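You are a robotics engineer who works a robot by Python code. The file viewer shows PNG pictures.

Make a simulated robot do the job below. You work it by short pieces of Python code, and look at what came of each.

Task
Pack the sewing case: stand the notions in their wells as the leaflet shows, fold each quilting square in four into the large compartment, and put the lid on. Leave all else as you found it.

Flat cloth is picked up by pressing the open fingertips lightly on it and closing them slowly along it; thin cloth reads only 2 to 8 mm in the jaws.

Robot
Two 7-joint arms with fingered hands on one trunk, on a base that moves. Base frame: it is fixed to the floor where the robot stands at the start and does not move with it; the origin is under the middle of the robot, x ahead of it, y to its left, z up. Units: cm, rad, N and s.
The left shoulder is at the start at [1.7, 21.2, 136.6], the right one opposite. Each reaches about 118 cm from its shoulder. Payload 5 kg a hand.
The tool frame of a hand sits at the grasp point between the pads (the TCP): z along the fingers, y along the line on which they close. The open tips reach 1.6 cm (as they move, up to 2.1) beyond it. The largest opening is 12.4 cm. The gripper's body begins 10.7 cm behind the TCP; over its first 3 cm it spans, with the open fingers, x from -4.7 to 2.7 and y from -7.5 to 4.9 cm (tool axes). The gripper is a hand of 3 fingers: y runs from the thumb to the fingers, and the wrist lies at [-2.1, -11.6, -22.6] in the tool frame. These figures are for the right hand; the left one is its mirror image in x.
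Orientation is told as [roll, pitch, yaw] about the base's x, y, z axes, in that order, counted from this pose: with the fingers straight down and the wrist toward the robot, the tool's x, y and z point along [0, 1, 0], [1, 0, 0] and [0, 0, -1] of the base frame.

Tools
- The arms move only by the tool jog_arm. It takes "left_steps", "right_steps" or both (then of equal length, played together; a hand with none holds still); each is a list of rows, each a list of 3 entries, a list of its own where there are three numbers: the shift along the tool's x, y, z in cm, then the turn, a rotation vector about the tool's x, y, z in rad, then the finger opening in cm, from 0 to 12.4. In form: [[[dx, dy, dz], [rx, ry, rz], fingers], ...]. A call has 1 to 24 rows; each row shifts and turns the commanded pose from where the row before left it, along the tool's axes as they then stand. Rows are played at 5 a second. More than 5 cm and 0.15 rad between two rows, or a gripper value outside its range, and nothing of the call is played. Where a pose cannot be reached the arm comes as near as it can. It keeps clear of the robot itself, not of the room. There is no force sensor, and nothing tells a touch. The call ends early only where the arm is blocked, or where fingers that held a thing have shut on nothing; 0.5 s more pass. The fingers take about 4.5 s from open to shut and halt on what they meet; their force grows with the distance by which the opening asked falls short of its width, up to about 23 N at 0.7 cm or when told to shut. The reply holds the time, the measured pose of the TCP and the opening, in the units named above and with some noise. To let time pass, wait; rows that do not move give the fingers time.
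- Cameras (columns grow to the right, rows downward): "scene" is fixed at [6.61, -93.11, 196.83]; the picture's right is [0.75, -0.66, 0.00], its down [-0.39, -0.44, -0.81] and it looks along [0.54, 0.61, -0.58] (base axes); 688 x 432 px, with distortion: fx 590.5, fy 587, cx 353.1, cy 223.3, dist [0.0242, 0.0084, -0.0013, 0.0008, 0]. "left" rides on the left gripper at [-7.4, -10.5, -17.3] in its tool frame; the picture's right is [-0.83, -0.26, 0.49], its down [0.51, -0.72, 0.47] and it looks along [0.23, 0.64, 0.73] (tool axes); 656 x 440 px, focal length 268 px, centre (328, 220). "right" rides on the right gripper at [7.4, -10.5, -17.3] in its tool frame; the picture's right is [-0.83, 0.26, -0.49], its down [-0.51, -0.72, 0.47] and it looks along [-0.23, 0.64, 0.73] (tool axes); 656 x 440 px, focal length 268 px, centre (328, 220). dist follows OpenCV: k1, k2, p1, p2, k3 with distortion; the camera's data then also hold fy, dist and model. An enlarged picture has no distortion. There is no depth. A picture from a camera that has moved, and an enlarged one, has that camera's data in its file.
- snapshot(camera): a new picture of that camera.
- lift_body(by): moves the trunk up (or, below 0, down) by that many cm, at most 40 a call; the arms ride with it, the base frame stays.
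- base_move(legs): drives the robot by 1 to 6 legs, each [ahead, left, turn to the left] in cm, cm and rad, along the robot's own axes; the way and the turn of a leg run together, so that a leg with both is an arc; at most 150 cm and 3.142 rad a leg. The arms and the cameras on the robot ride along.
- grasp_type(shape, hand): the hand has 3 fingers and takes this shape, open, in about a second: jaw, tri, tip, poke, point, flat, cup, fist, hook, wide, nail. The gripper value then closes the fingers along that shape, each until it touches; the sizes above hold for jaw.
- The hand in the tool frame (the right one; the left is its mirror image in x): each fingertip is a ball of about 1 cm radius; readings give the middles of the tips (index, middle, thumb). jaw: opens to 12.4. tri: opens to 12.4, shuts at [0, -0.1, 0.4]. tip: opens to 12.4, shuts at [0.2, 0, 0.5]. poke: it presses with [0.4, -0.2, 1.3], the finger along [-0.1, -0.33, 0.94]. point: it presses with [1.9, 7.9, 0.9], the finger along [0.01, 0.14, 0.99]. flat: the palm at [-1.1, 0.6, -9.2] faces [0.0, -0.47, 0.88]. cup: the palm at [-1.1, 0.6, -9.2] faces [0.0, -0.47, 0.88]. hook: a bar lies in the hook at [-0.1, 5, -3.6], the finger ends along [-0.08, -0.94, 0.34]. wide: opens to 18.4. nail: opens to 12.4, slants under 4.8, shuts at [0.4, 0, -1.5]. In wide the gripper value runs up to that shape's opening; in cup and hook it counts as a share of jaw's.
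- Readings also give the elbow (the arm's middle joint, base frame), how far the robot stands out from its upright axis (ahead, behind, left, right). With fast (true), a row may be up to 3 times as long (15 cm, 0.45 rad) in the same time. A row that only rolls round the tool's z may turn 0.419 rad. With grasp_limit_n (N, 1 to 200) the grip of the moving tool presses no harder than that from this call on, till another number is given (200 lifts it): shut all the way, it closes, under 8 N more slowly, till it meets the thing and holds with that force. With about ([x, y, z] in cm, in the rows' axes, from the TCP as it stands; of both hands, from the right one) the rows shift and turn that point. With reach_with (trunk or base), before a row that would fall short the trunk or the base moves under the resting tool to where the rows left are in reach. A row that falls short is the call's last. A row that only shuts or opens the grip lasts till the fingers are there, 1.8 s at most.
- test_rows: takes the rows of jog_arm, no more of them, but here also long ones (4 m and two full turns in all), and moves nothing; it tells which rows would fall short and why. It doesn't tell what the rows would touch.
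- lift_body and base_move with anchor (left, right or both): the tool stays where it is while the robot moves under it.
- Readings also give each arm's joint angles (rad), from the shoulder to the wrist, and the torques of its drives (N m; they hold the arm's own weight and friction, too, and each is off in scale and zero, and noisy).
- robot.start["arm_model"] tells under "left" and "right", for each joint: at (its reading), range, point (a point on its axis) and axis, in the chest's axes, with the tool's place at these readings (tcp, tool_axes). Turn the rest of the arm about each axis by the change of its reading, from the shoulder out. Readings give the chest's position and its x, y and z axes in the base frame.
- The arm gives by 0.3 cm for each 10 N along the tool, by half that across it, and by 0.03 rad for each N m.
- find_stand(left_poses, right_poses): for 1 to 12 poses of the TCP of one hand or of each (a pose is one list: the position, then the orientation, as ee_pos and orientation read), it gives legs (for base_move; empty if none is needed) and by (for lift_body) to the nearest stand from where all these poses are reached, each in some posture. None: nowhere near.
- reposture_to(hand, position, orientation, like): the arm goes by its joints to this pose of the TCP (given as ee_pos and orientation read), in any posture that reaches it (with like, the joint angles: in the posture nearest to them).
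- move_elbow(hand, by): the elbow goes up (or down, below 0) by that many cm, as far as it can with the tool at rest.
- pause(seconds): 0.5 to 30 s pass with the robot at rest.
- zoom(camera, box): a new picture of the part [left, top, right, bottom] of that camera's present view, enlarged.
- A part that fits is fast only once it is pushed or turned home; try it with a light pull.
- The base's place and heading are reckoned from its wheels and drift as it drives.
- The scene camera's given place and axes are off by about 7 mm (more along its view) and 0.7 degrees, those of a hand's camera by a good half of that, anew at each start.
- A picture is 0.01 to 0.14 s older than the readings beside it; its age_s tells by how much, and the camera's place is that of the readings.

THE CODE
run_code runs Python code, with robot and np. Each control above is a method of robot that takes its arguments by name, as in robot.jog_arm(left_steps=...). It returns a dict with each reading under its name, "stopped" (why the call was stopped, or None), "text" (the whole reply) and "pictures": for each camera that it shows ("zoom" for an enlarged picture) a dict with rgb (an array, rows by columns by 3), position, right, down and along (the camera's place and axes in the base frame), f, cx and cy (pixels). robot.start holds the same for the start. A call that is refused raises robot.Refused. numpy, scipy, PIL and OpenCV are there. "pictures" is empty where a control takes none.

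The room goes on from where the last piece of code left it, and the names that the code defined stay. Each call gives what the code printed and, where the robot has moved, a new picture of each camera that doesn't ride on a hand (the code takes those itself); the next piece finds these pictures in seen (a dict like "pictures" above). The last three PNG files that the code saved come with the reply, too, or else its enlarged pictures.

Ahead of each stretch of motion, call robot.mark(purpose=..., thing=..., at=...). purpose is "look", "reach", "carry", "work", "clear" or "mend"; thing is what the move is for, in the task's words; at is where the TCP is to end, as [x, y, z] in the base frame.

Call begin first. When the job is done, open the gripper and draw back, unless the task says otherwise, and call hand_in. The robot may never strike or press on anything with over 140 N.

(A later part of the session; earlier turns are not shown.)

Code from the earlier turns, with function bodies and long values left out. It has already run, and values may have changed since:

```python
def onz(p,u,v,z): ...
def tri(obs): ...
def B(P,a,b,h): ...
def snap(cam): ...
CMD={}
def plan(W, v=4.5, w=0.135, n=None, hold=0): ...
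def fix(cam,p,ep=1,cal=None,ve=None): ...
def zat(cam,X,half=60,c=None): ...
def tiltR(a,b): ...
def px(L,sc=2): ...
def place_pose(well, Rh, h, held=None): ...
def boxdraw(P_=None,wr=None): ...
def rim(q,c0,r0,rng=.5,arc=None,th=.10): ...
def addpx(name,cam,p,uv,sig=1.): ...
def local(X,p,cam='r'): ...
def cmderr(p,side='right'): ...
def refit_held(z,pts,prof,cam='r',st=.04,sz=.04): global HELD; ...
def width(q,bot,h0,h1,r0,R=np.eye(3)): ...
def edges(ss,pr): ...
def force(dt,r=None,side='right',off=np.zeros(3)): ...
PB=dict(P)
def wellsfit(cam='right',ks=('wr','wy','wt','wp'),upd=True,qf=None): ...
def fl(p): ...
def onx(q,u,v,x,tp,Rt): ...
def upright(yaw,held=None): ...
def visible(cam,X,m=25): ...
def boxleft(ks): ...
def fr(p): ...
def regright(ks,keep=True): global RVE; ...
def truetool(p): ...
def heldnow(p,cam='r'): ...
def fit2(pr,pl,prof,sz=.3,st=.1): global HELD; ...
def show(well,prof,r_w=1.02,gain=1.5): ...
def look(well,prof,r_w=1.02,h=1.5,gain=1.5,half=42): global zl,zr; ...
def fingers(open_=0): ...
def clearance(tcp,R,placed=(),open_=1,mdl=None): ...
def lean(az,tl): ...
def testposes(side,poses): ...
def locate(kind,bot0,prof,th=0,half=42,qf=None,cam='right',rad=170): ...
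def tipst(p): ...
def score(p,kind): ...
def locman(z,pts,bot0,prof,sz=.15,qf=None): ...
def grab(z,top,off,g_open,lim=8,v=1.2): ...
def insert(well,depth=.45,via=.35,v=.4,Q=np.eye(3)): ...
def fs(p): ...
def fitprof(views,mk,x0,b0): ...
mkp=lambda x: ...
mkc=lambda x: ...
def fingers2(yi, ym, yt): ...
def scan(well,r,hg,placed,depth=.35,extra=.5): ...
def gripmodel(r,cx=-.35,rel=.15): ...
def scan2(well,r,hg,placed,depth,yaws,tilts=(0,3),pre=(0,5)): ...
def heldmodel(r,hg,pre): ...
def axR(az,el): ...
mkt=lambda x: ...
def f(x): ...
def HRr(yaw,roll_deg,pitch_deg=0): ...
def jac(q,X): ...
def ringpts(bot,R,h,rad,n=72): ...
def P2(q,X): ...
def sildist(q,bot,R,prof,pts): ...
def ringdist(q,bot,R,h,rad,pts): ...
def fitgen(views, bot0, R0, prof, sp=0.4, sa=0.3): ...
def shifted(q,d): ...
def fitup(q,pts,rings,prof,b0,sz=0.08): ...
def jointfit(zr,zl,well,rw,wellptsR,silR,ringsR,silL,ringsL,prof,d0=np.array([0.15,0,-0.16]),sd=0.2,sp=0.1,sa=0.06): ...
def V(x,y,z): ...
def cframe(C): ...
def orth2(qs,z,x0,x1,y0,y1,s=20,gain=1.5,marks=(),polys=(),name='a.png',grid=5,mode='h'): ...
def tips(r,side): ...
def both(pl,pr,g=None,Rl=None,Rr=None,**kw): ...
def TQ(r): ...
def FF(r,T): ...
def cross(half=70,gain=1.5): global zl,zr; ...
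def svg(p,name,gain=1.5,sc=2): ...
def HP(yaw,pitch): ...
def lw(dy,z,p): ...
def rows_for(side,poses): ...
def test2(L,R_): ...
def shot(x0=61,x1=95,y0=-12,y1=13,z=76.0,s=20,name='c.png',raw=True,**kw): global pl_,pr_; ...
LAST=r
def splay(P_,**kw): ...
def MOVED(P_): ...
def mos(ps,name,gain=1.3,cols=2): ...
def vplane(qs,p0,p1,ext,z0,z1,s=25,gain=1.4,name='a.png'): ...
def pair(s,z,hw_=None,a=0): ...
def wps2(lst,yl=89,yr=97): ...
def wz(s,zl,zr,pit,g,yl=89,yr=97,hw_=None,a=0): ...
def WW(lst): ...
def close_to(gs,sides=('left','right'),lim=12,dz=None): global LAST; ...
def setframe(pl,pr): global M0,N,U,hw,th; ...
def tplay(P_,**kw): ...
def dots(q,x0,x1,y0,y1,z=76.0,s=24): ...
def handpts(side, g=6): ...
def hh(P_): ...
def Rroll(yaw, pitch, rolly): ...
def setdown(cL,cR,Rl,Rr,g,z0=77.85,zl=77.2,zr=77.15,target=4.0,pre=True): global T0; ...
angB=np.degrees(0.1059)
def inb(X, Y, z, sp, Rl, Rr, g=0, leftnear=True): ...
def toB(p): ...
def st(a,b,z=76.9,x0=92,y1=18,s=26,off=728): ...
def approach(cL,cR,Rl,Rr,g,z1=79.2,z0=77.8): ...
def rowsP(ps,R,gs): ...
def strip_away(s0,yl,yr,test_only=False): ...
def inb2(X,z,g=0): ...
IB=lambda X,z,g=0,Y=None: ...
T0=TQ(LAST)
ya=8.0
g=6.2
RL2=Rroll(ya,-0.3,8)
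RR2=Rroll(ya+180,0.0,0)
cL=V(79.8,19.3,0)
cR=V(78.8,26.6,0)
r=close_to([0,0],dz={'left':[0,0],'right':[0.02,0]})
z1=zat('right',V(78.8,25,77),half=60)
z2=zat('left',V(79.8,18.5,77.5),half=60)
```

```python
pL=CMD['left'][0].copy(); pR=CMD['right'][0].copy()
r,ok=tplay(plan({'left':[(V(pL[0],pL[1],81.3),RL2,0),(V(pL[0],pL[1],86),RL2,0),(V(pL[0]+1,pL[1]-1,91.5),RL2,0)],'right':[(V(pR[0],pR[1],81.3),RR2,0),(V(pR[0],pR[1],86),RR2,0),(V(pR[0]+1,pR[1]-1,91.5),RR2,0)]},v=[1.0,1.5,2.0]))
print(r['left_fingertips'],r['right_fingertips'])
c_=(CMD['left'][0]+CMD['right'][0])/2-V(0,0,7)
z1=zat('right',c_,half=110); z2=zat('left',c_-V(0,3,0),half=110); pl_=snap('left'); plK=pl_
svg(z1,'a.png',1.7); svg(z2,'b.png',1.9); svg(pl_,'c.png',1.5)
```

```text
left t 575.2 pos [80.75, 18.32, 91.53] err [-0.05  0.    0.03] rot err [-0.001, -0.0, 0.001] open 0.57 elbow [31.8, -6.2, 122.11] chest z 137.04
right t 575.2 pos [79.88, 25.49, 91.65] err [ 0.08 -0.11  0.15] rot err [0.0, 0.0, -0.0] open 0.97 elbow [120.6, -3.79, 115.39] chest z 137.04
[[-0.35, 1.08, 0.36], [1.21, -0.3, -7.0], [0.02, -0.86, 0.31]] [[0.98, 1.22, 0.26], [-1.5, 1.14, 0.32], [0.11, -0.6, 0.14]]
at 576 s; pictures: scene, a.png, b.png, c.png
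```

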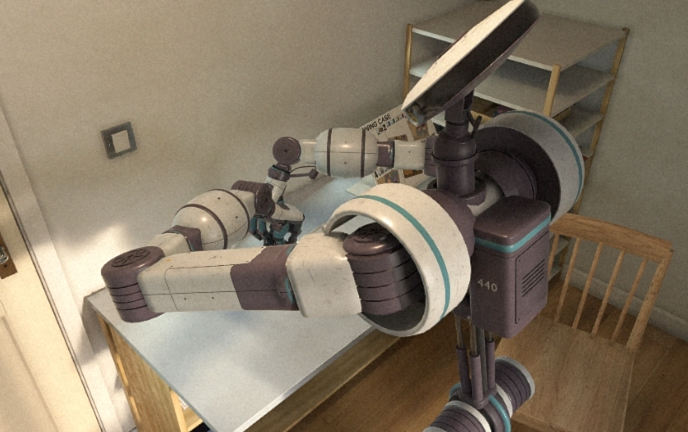

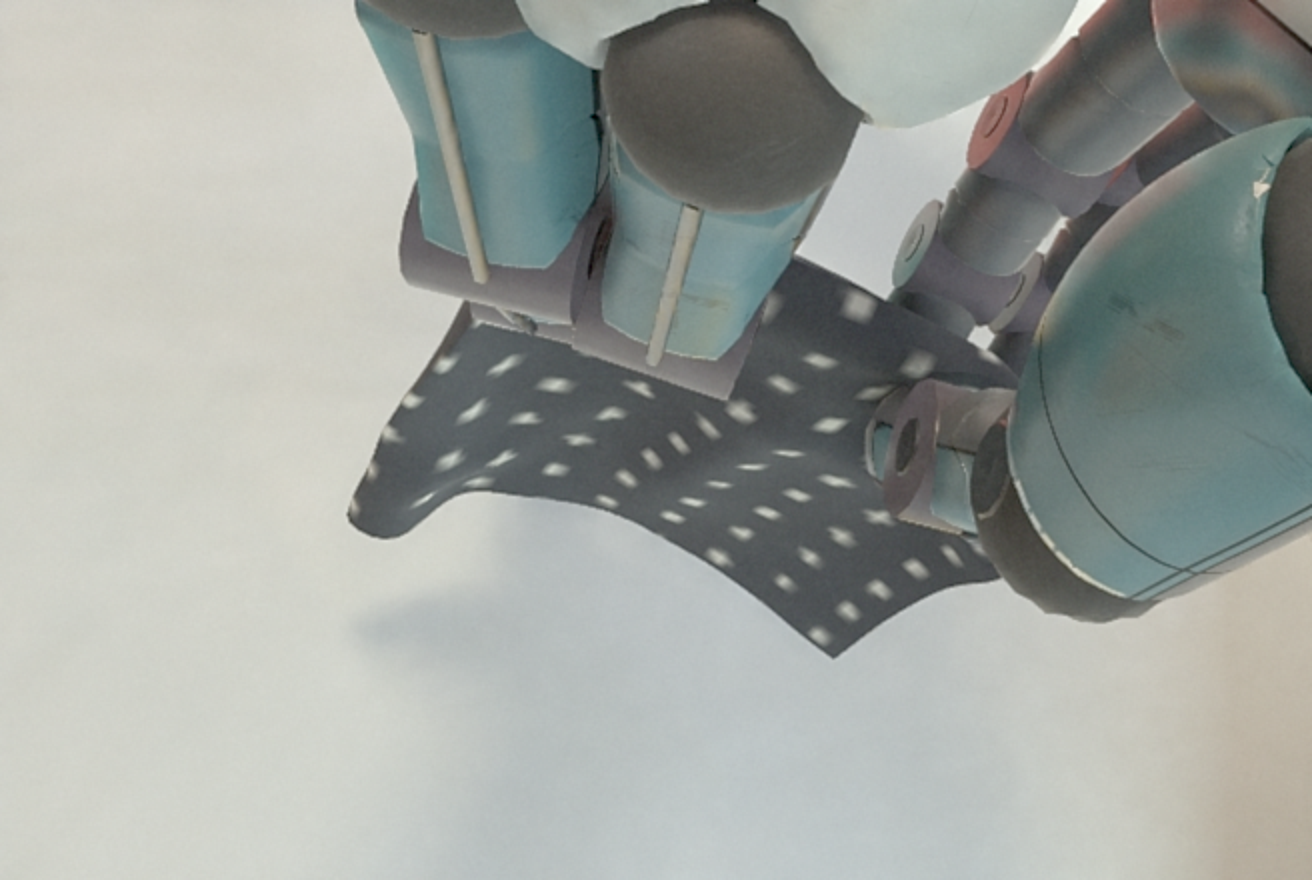

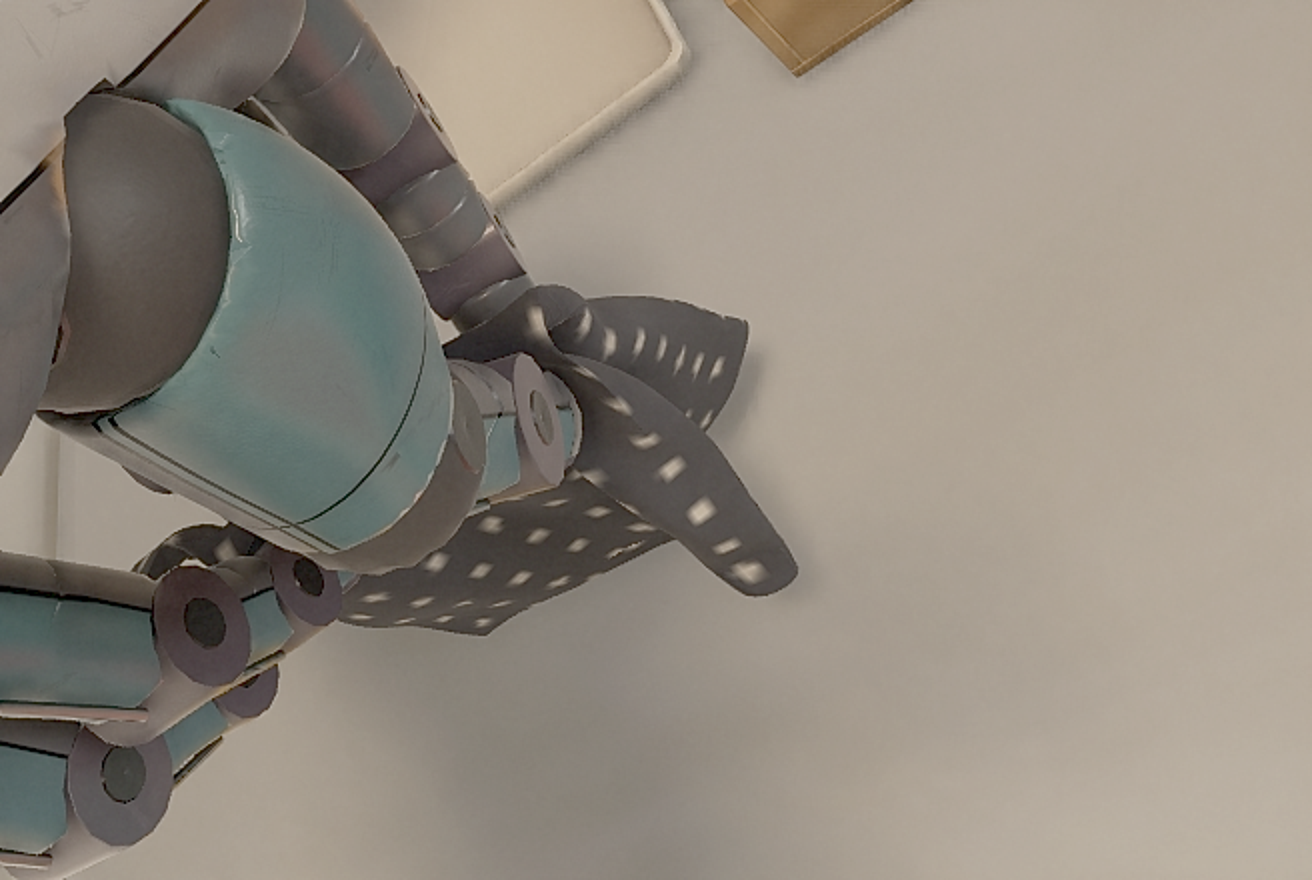

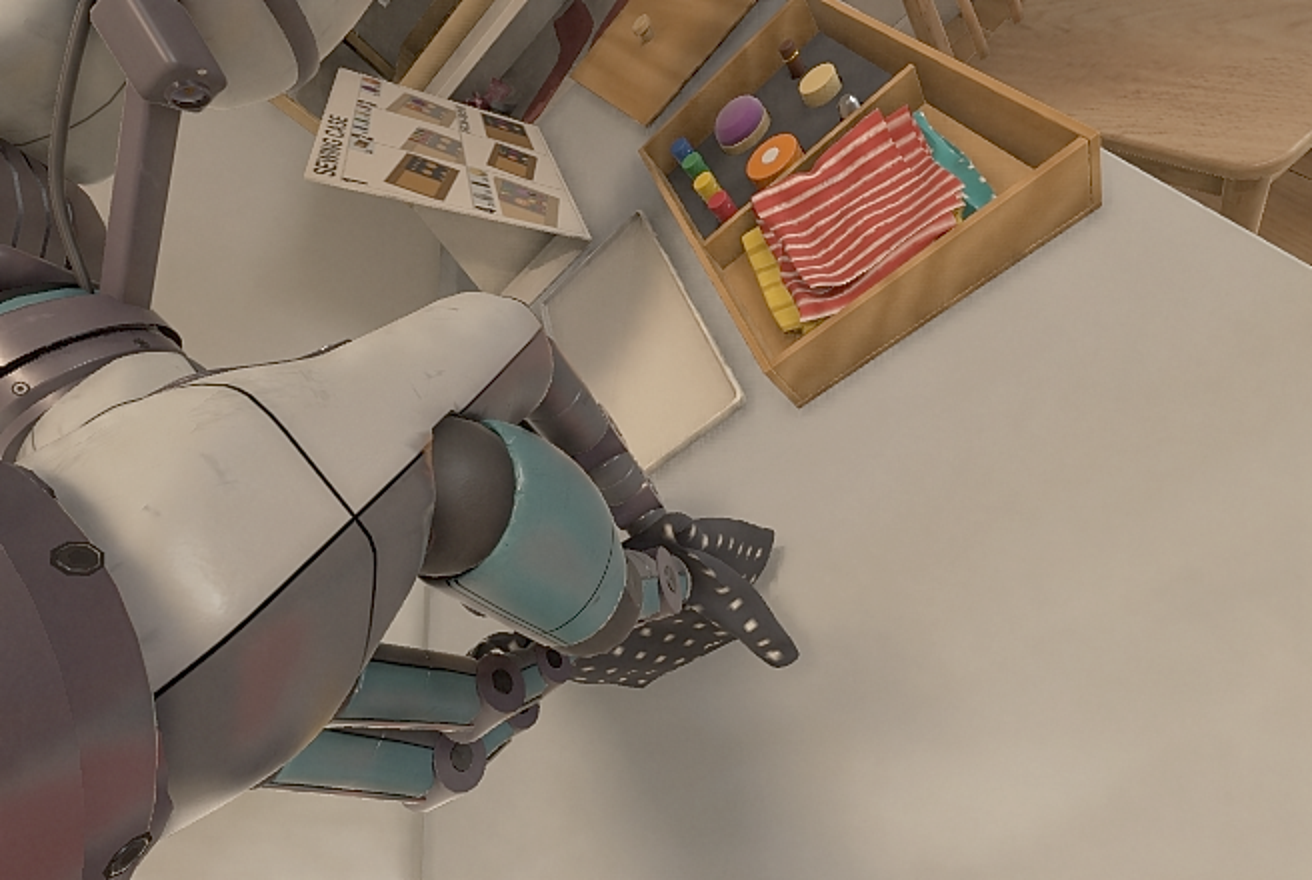

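```python
d_=CMD['right'][0]-CMD['left'][0]; sp=float(np.linalg.norm(d_[:2])); a_=np.degrees(np.arctan2(d_[1],d_[0])); print(sp,a_,angB)
ya2=ya+(90+angB-a_)
RL3=Rroll(ya2,-0.3,8); RR3=Rroll(ya2+180,0.0,0)
Yn=4.7
IB=lambda X,z,g=0,Y=None: inb(X,Yn if Y is None else Y,z,sp,RL3,RR3,g,leftnear=True)
E=IB(10.0,95.5)
M_=((CMD['left'][0]*0.7+E[0][0]*0.3)*V(1,1,0)+V(0,0,95.5),Rroll((ya+ya2)/2,-0.3,8),0),((CMD['right'][0]*0.7+E[1][0]*0.3)*V(1,1,0)+V(0,0,95.5),Rroll((ya+ya2)/2+180,0,0),0)
robot.mark(purpose='carry',thing='black quilting square',at=[round(float(x),1) for x in IB(4.8,82)[1][0]])
P_=plan(WW([M_,E]),v=[3.0,2.6]); print(len(P_['left'][0]),hh(P_))
r,ok=tplay(P_)
pr_=snap('right'); pl_=snap('left'); svg(pr_,'a.png'); svg(pl_,'b.png')
z1=zat('right',np.array(B(PB,13,10,4)),half=90); svg(z1,'c.png',1.5)
```

```text
7.351476589513754 97.7948370433976 6.067623050435418
14 [1.6, 1.6, 1.6, 1.6, 1.6, 1.6, 1.6, 1.6, 1.6, 1.6, 1.6, 1.6, 1.6, 1.6]
left t 579.0 pos [106.12, -1.0, 95.52] err [-0.04  0.03  0.02] rot err [0.002, 0.0, 0.002] open 0.57 elbow [50.58, -0.5, 118.38] chest z 137.0
right t 579.0 pos [105.38, 6.17, 95.52] err [-0.01 -0.11  0.02] rot err [-0.0, 0.003, 0.002] open 0.97 elbow [143.01, -25.08, 126.29] chest z 137.0
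at 579 s; pictures: scene, a.png, b.png, c.png
```

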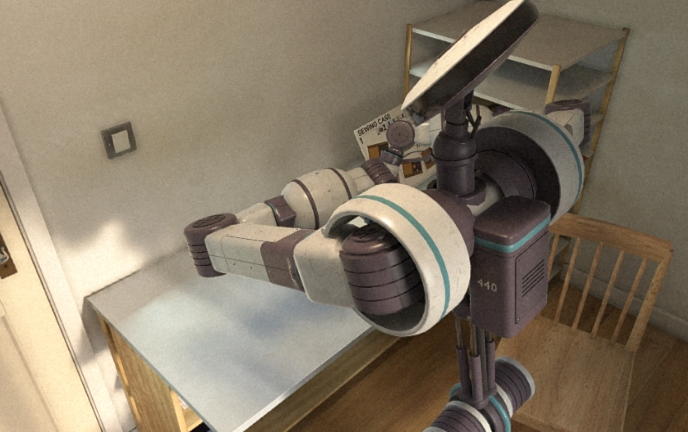

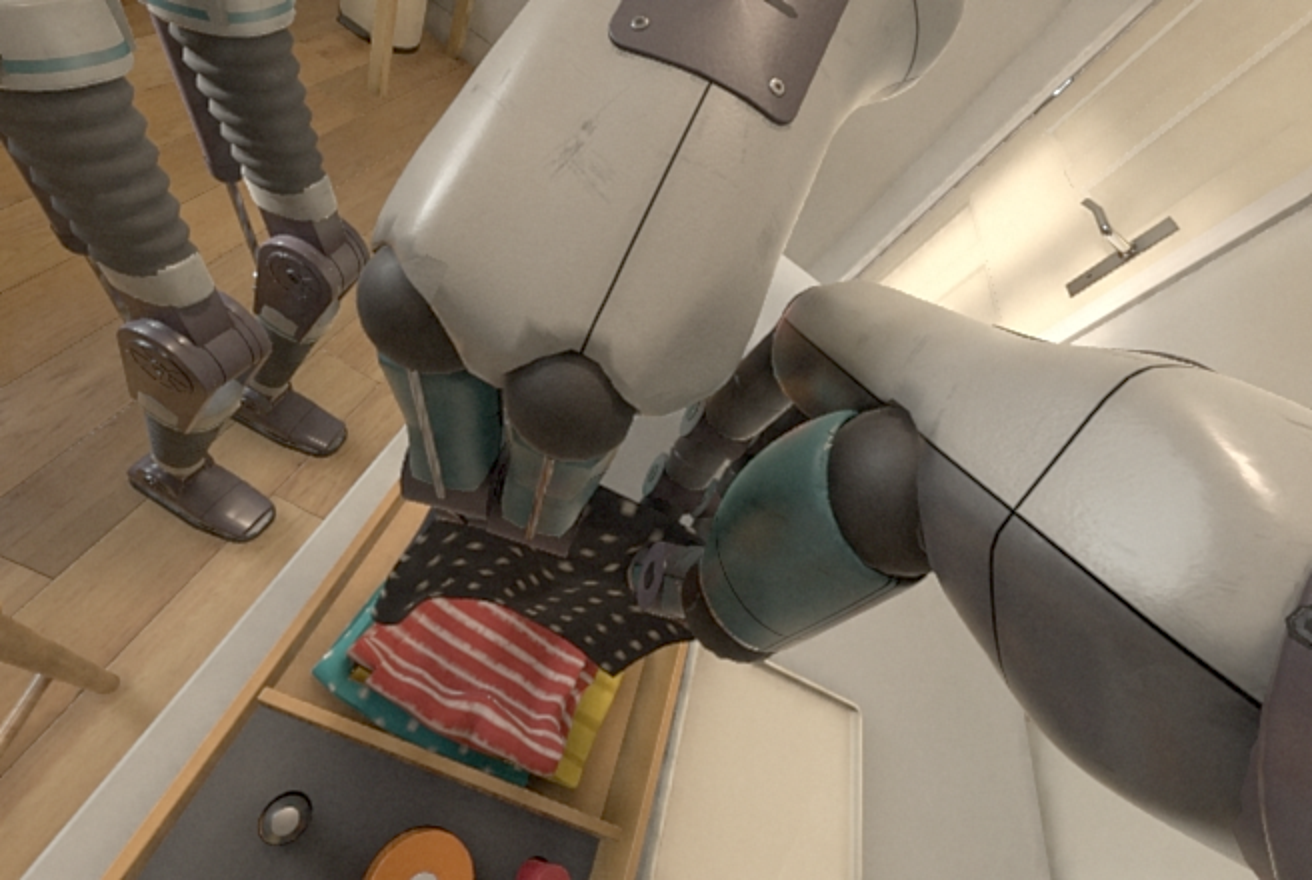

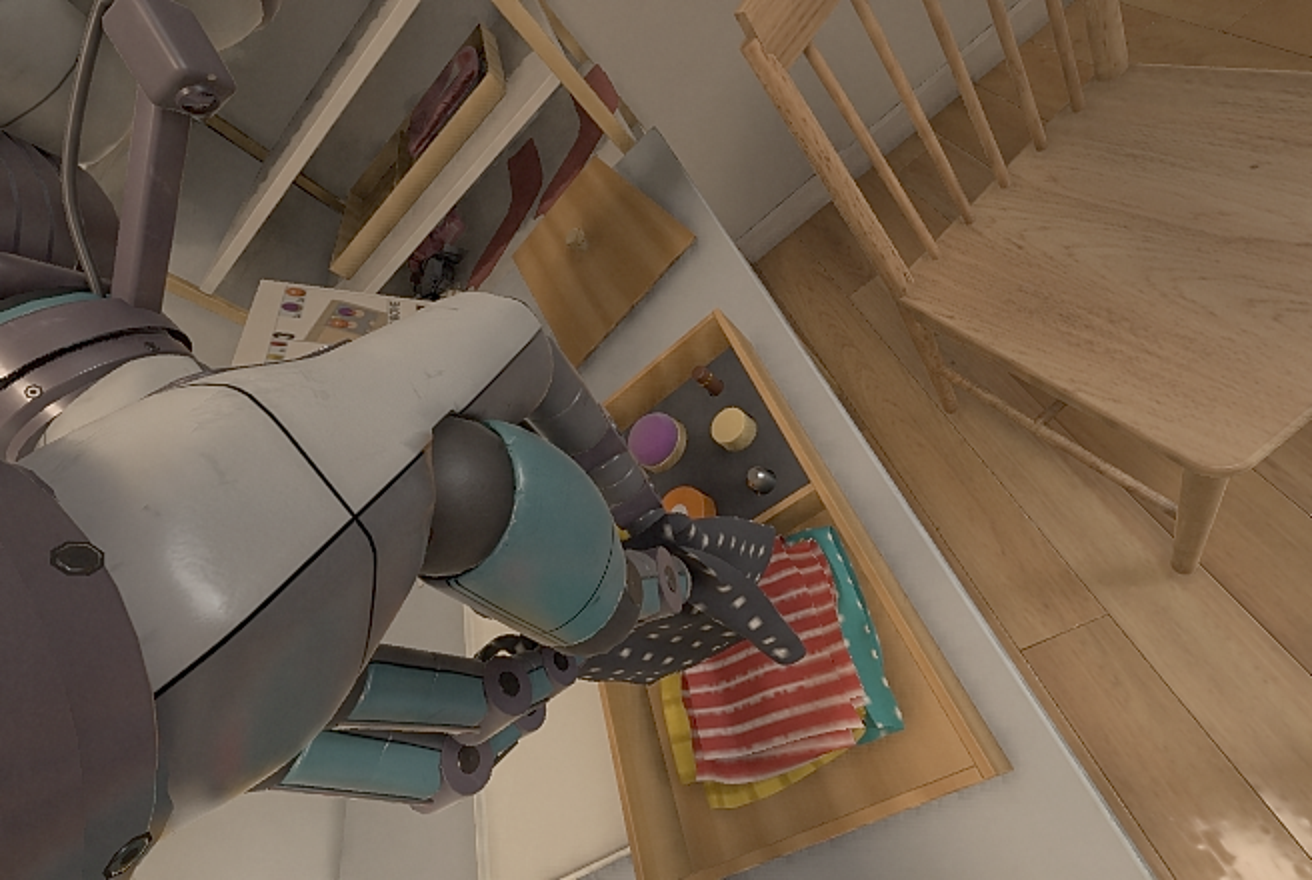

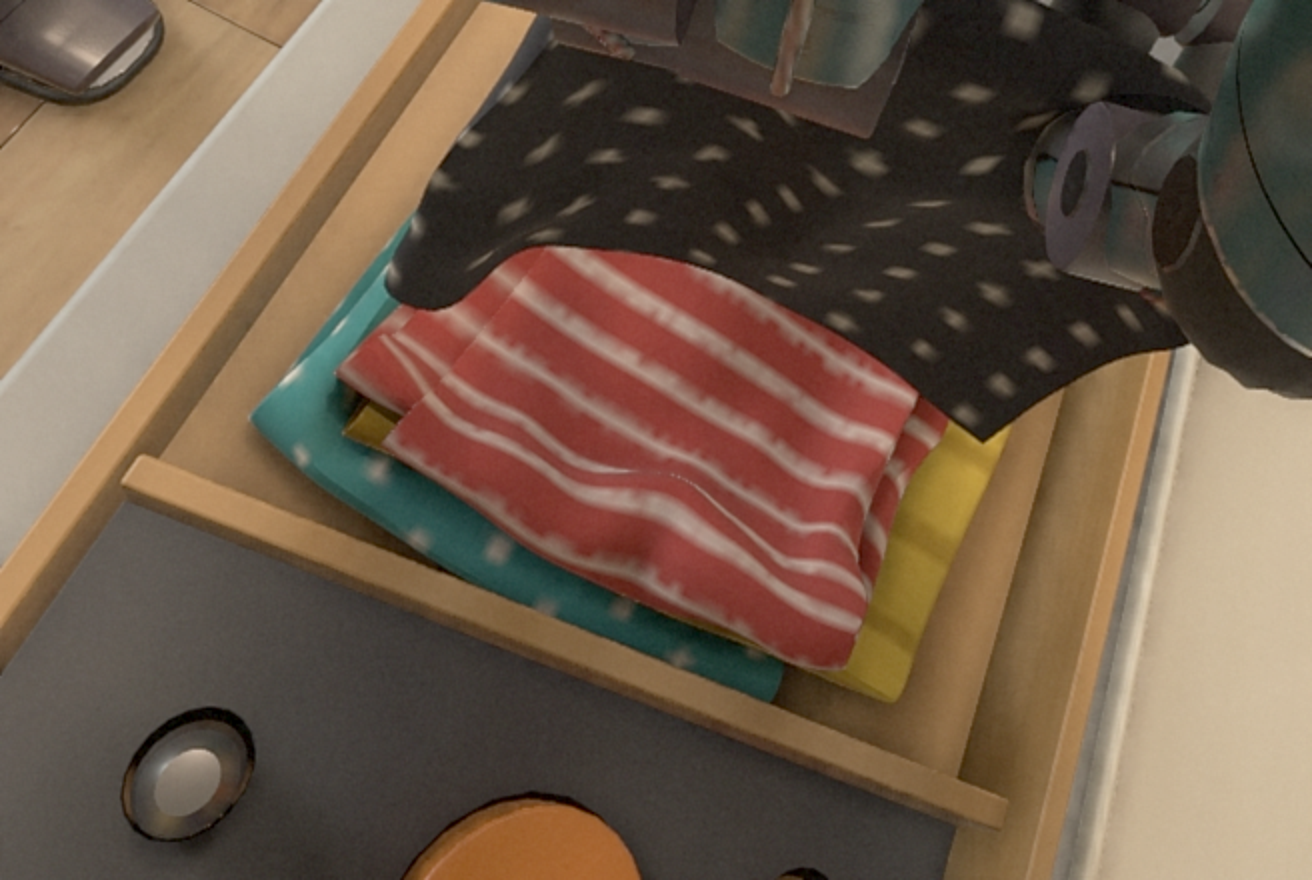

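```python
q1=fix('r',z1); qK=fix('l',plK); ql,qr=fix('l',pl_),fix('r',pr_)
for nm,a,b in [('red outer near',(386,445),(877,108)),('red inner near',(337,373),(907,104)),('red far',(842,668),(752,198)),('yellow far',(897,700),(742,235)),('divider near end',(128,480),(910,65))]:
    X,e=tri([(q1,a[0]/2,a[1]/2),(qK,b[0]/2,b[1]/2)]); print(nm,np.round(toB(X),2),e)
X,e=tri([(q1,388/2,292/2),(ql,774/2,530/2)]); print('black +X near',np.round(toB(X),2),e)
for nm,q,uv,zz in [('+X far',q1,(985,441),(84.5,85.5)),('+X mid',q1,(600,250),(84,85)),('-X near',ql,(795,660),(85,86)),('-X far',ql,(643,685),(84.5,85.5))]:
    print(nm,[np.round(toB(onz(q,uv[0]/2,uv[1]/2,z_)),1).tolist() for z_ in zz])
```

```text
red outer near [15.2  5.  80.3] [0.12, 0.12]
red inner near [14.3  3.3 79.6] [0.11, 0.11]
red far [15.8 15.6 81. ] [0.03, 0.03]
yellow far [15.7 17.8 78.8] [0.04, 0.04]
divider near end [17.3  1.2 79.9] [0.16, 0.16]
black +X near [13.4  3.4 84. ] [0.0, 0.0]
+X far [[11.4, 15.7, 84.5], [11.7, 15.4, 85.5]]
+X mid [[11.1, 6.5, 84.0], [11.4, 6.4, 85.0]]
-X near [[6.3, 5.0, 85.0], [6.1, 4.6, 86.0]]
-X far [[9.0, 14.7, 84.5], [8.6, 14.0, 85.5]]
at 579 s; pictures: none, as the robot has not moved
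```

```python
P_=plan(WW([IB(14.3,93.6),IB(15.3,91.4),IB(12.1,88.6),IB(6.3,83.3),IB(4.1,82.1)]),v=[1.6,0.9,1.5,1.9,1.0])
print(len(P_['left'][0]))
T0=TQ(LAST)
r,ok=tplay(P_)
print(FF(r,T0))
z1=zat('right',np.array(B(PB,8,10,4)),half=150); z2=zat('left',np.array(B(PB,7,7,4)),half=130)
svg(z1,'a.png',1.6); svg(z2,'b.png',1.7)
```

```text
17
left t 583.2 pos [100.25, -1.63, 82.11] err [-0.05  0.02  0.01] rot err [0.003, -0.002, 0.002] open 0.57 elbow [45.28, -4.79, 112.2] chest z 136.99
right t 583.2 pos [99.55, 5.63, 82.14] err [ 0.03 -0.03  0.04] rot err [0.002, 0.006, 0.002] open 0.97 elbow [139.22, -22.1, 118.61] chest z 136.99
{'left': array([ 1.3,  2.4, -0.3]), 'right': array([2.2, 0.7, 0. ])}
at 583 s; pictures: scene, a.png, b.png
```

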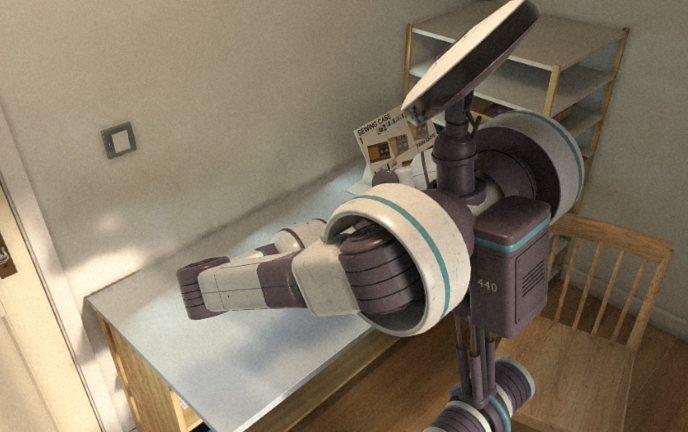

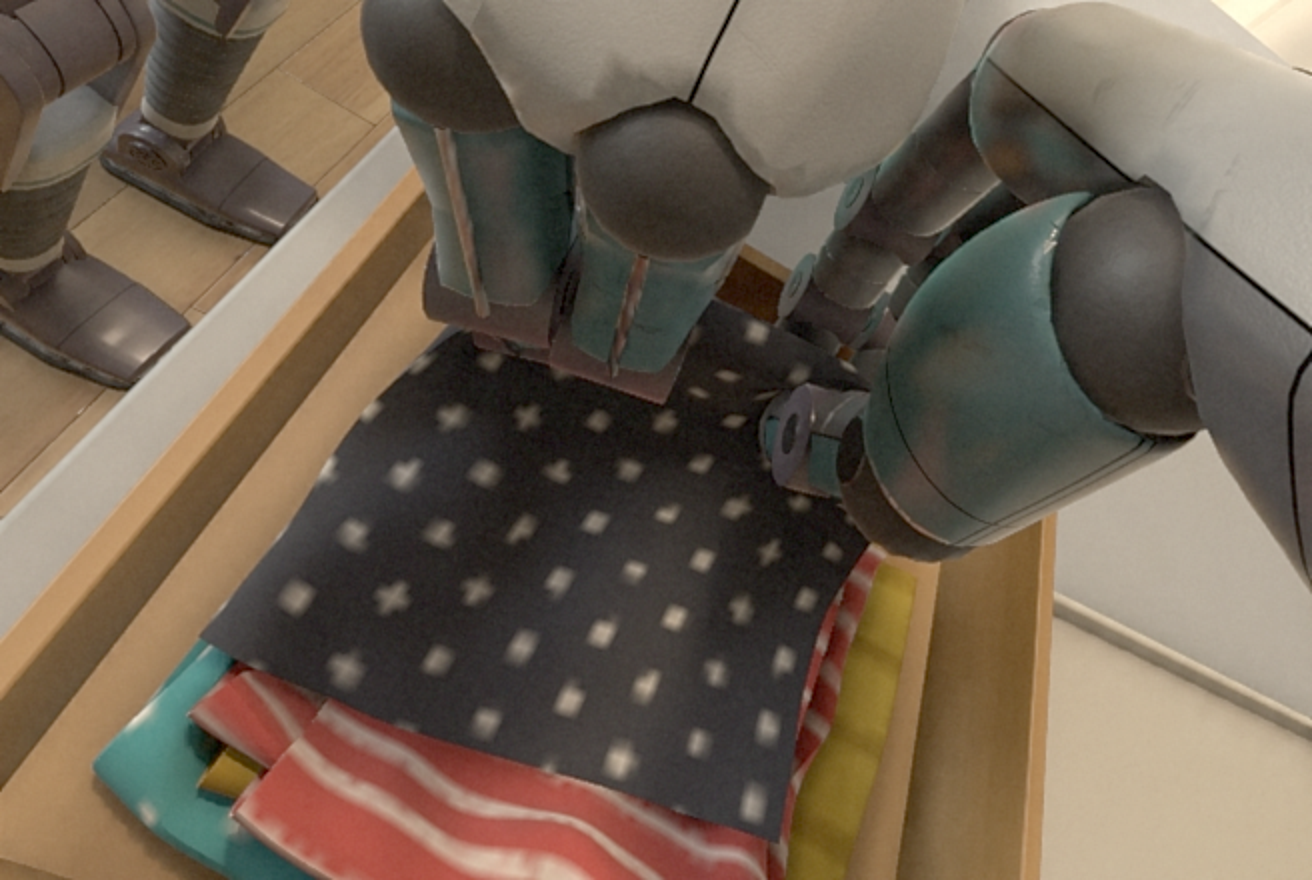

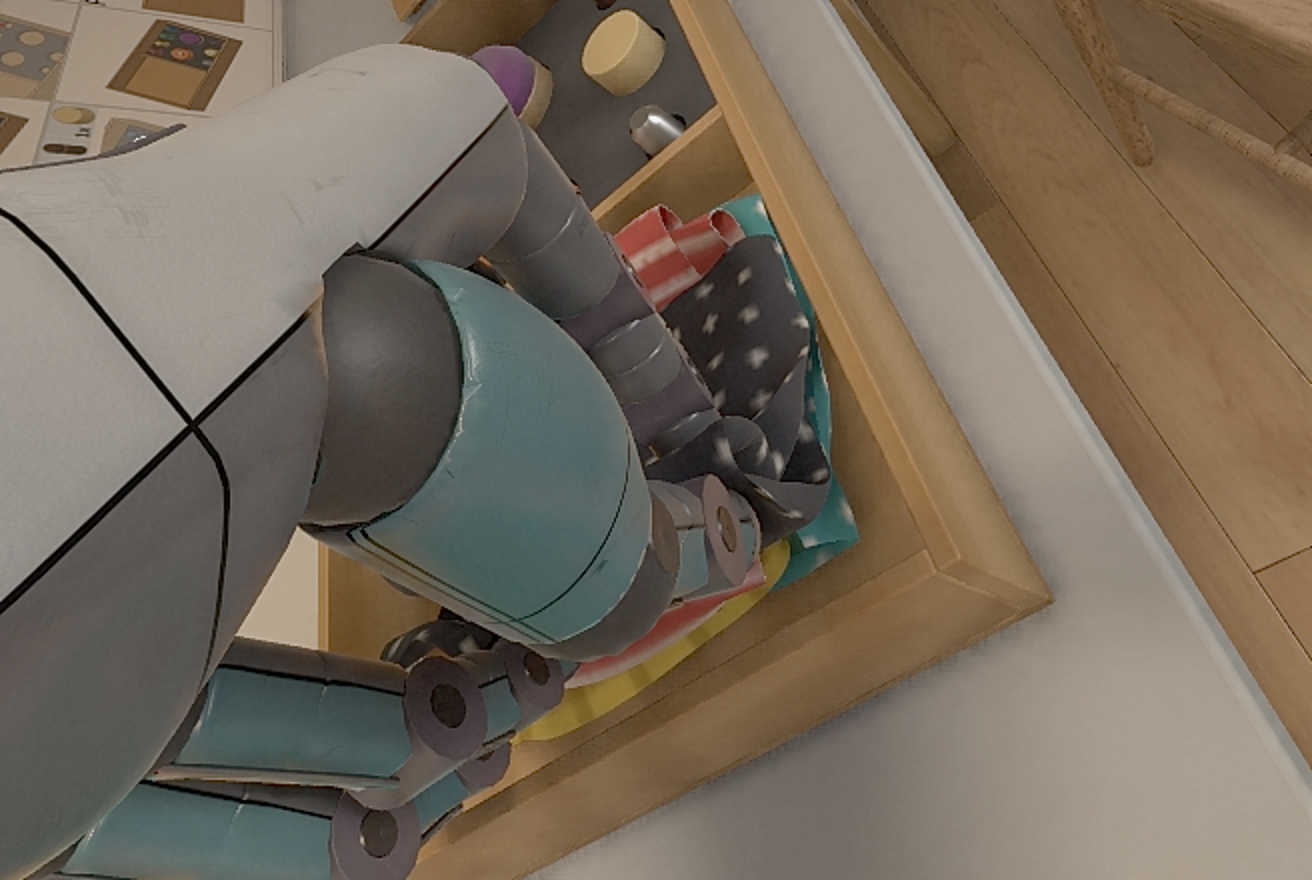

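```python
robot.mark(purpose='clear',thing='black quilting square',at=[round(float(x),1) for x in IB(2.5,88)[1][0]])
P_=plan(WW([IB(4.0,81.9,1.4),IB(4.0,81.9,2.0),IB(3.7,83.2,2.0),IB(1.9,83.4,2.0),IB(2.2,88,2.6)]),v=[0.2,0.2,0.8,0.9,1.8],n=9)
print(len(P_['left'][0]),P_['left'][2])
T0=TQ(LAST)
r,ok=tplay(P_)
z1=zat('right',np.array(B(PB,8,10,4)),half=130); z2=zat('left',np.array(B(PB,7,7,4)),half=130)
svg(z1,'a.png',1.6); svg(z2,'b.png',1.7)
```

```text
9 [0.63 2.   2.   2.   2.   2.07 2.29 2.5  2.6 ]
left t 585.5 pos [98.33, -1.82, 87.99] err [-0.08  0.03 -0.01] rot err [0.003, -0.002, 0.002] open 2.48 elbow [42.99, -3.7, 115.51] chest z 136.98
right t 585.5 pos [97.65, 5.37, 88.02] err [ 0.02 -0.09  0.02] rot err [0.003, 0.007, 0.002] open 2.7 elbow [139.8, -21.5, 120.59] chest z 136.98
at 585 s; pictures: scene, a.png, b.png
```

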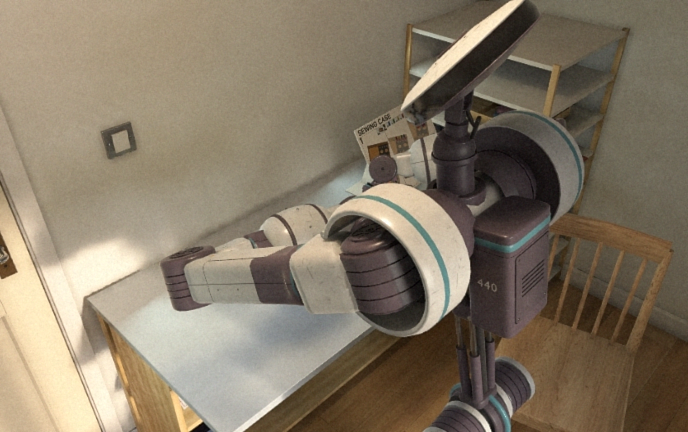

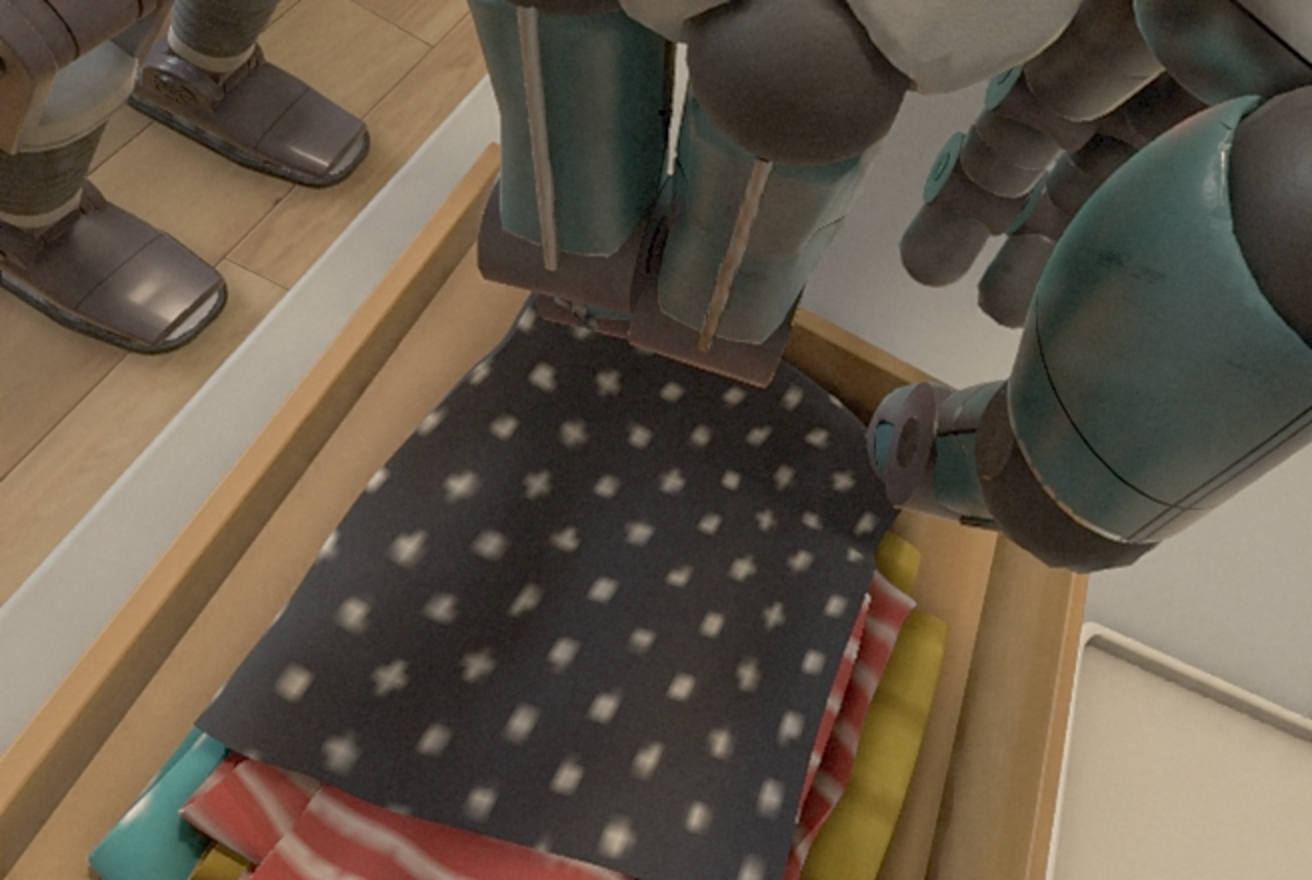

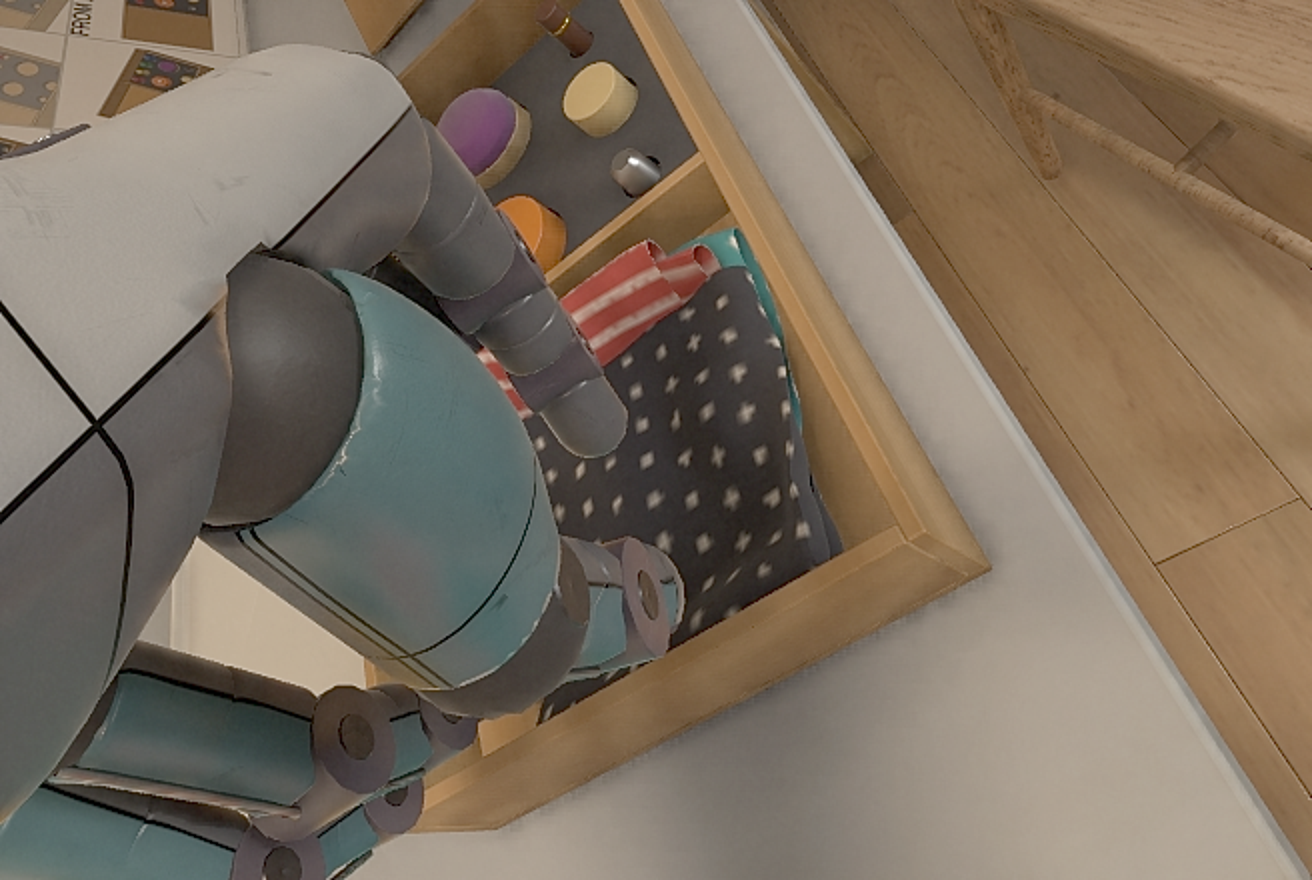

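```python
W={'left':[(V(92,-1,92),Rroll(10,0,5),2.6),(V(80,3,92),HP(22,0),3.0)],'right':[(V(101,6,94),HP(183,0),2.8),(V(116,5,97),HP(150,0),3.5)]}
P_=plan(W,v=3.5); print(len(P_['left'][0]),hh(P_))
robot.mark(purpose='reach',thing='lid',at=[164.2,13.2,78.0])
r,ok=tplay(P_)
pr_=snap('right'); pl_=snap('left'); svg(pr_,'a.png')
z1=zat('right',np.array(B(PB,8,10,4)),half=110); z2=zat('left',np.array(B(PB,8,10,4)),half=75)
svg(z1,'b.png',1.6); svg(z2,'c.png',1.7)
```

```text
8 [1.2, 0.6, 1.3, 4.8, 10.2, 15.5, 21.3, 23.9]
left t 587.5 pos [79.91, 3.1, 91.94] err [-0.09  0.1  -0.06] rot err [-0.003, 0.002, 0.002] open 2.77 elbow [26.21, -10.91, 121.09] chest z 136.99
right t 587.5 pos [116.08, 4.92, 96.96] err [ 0.08 -0.08 -0.04] rot err [-0.001, 0.003, 0.003] open 3.5 elbow [146.5, -34.79, 137.1] chest z 136.99
at 587 s; pictures: scene, a.png, b.png, c.png
```

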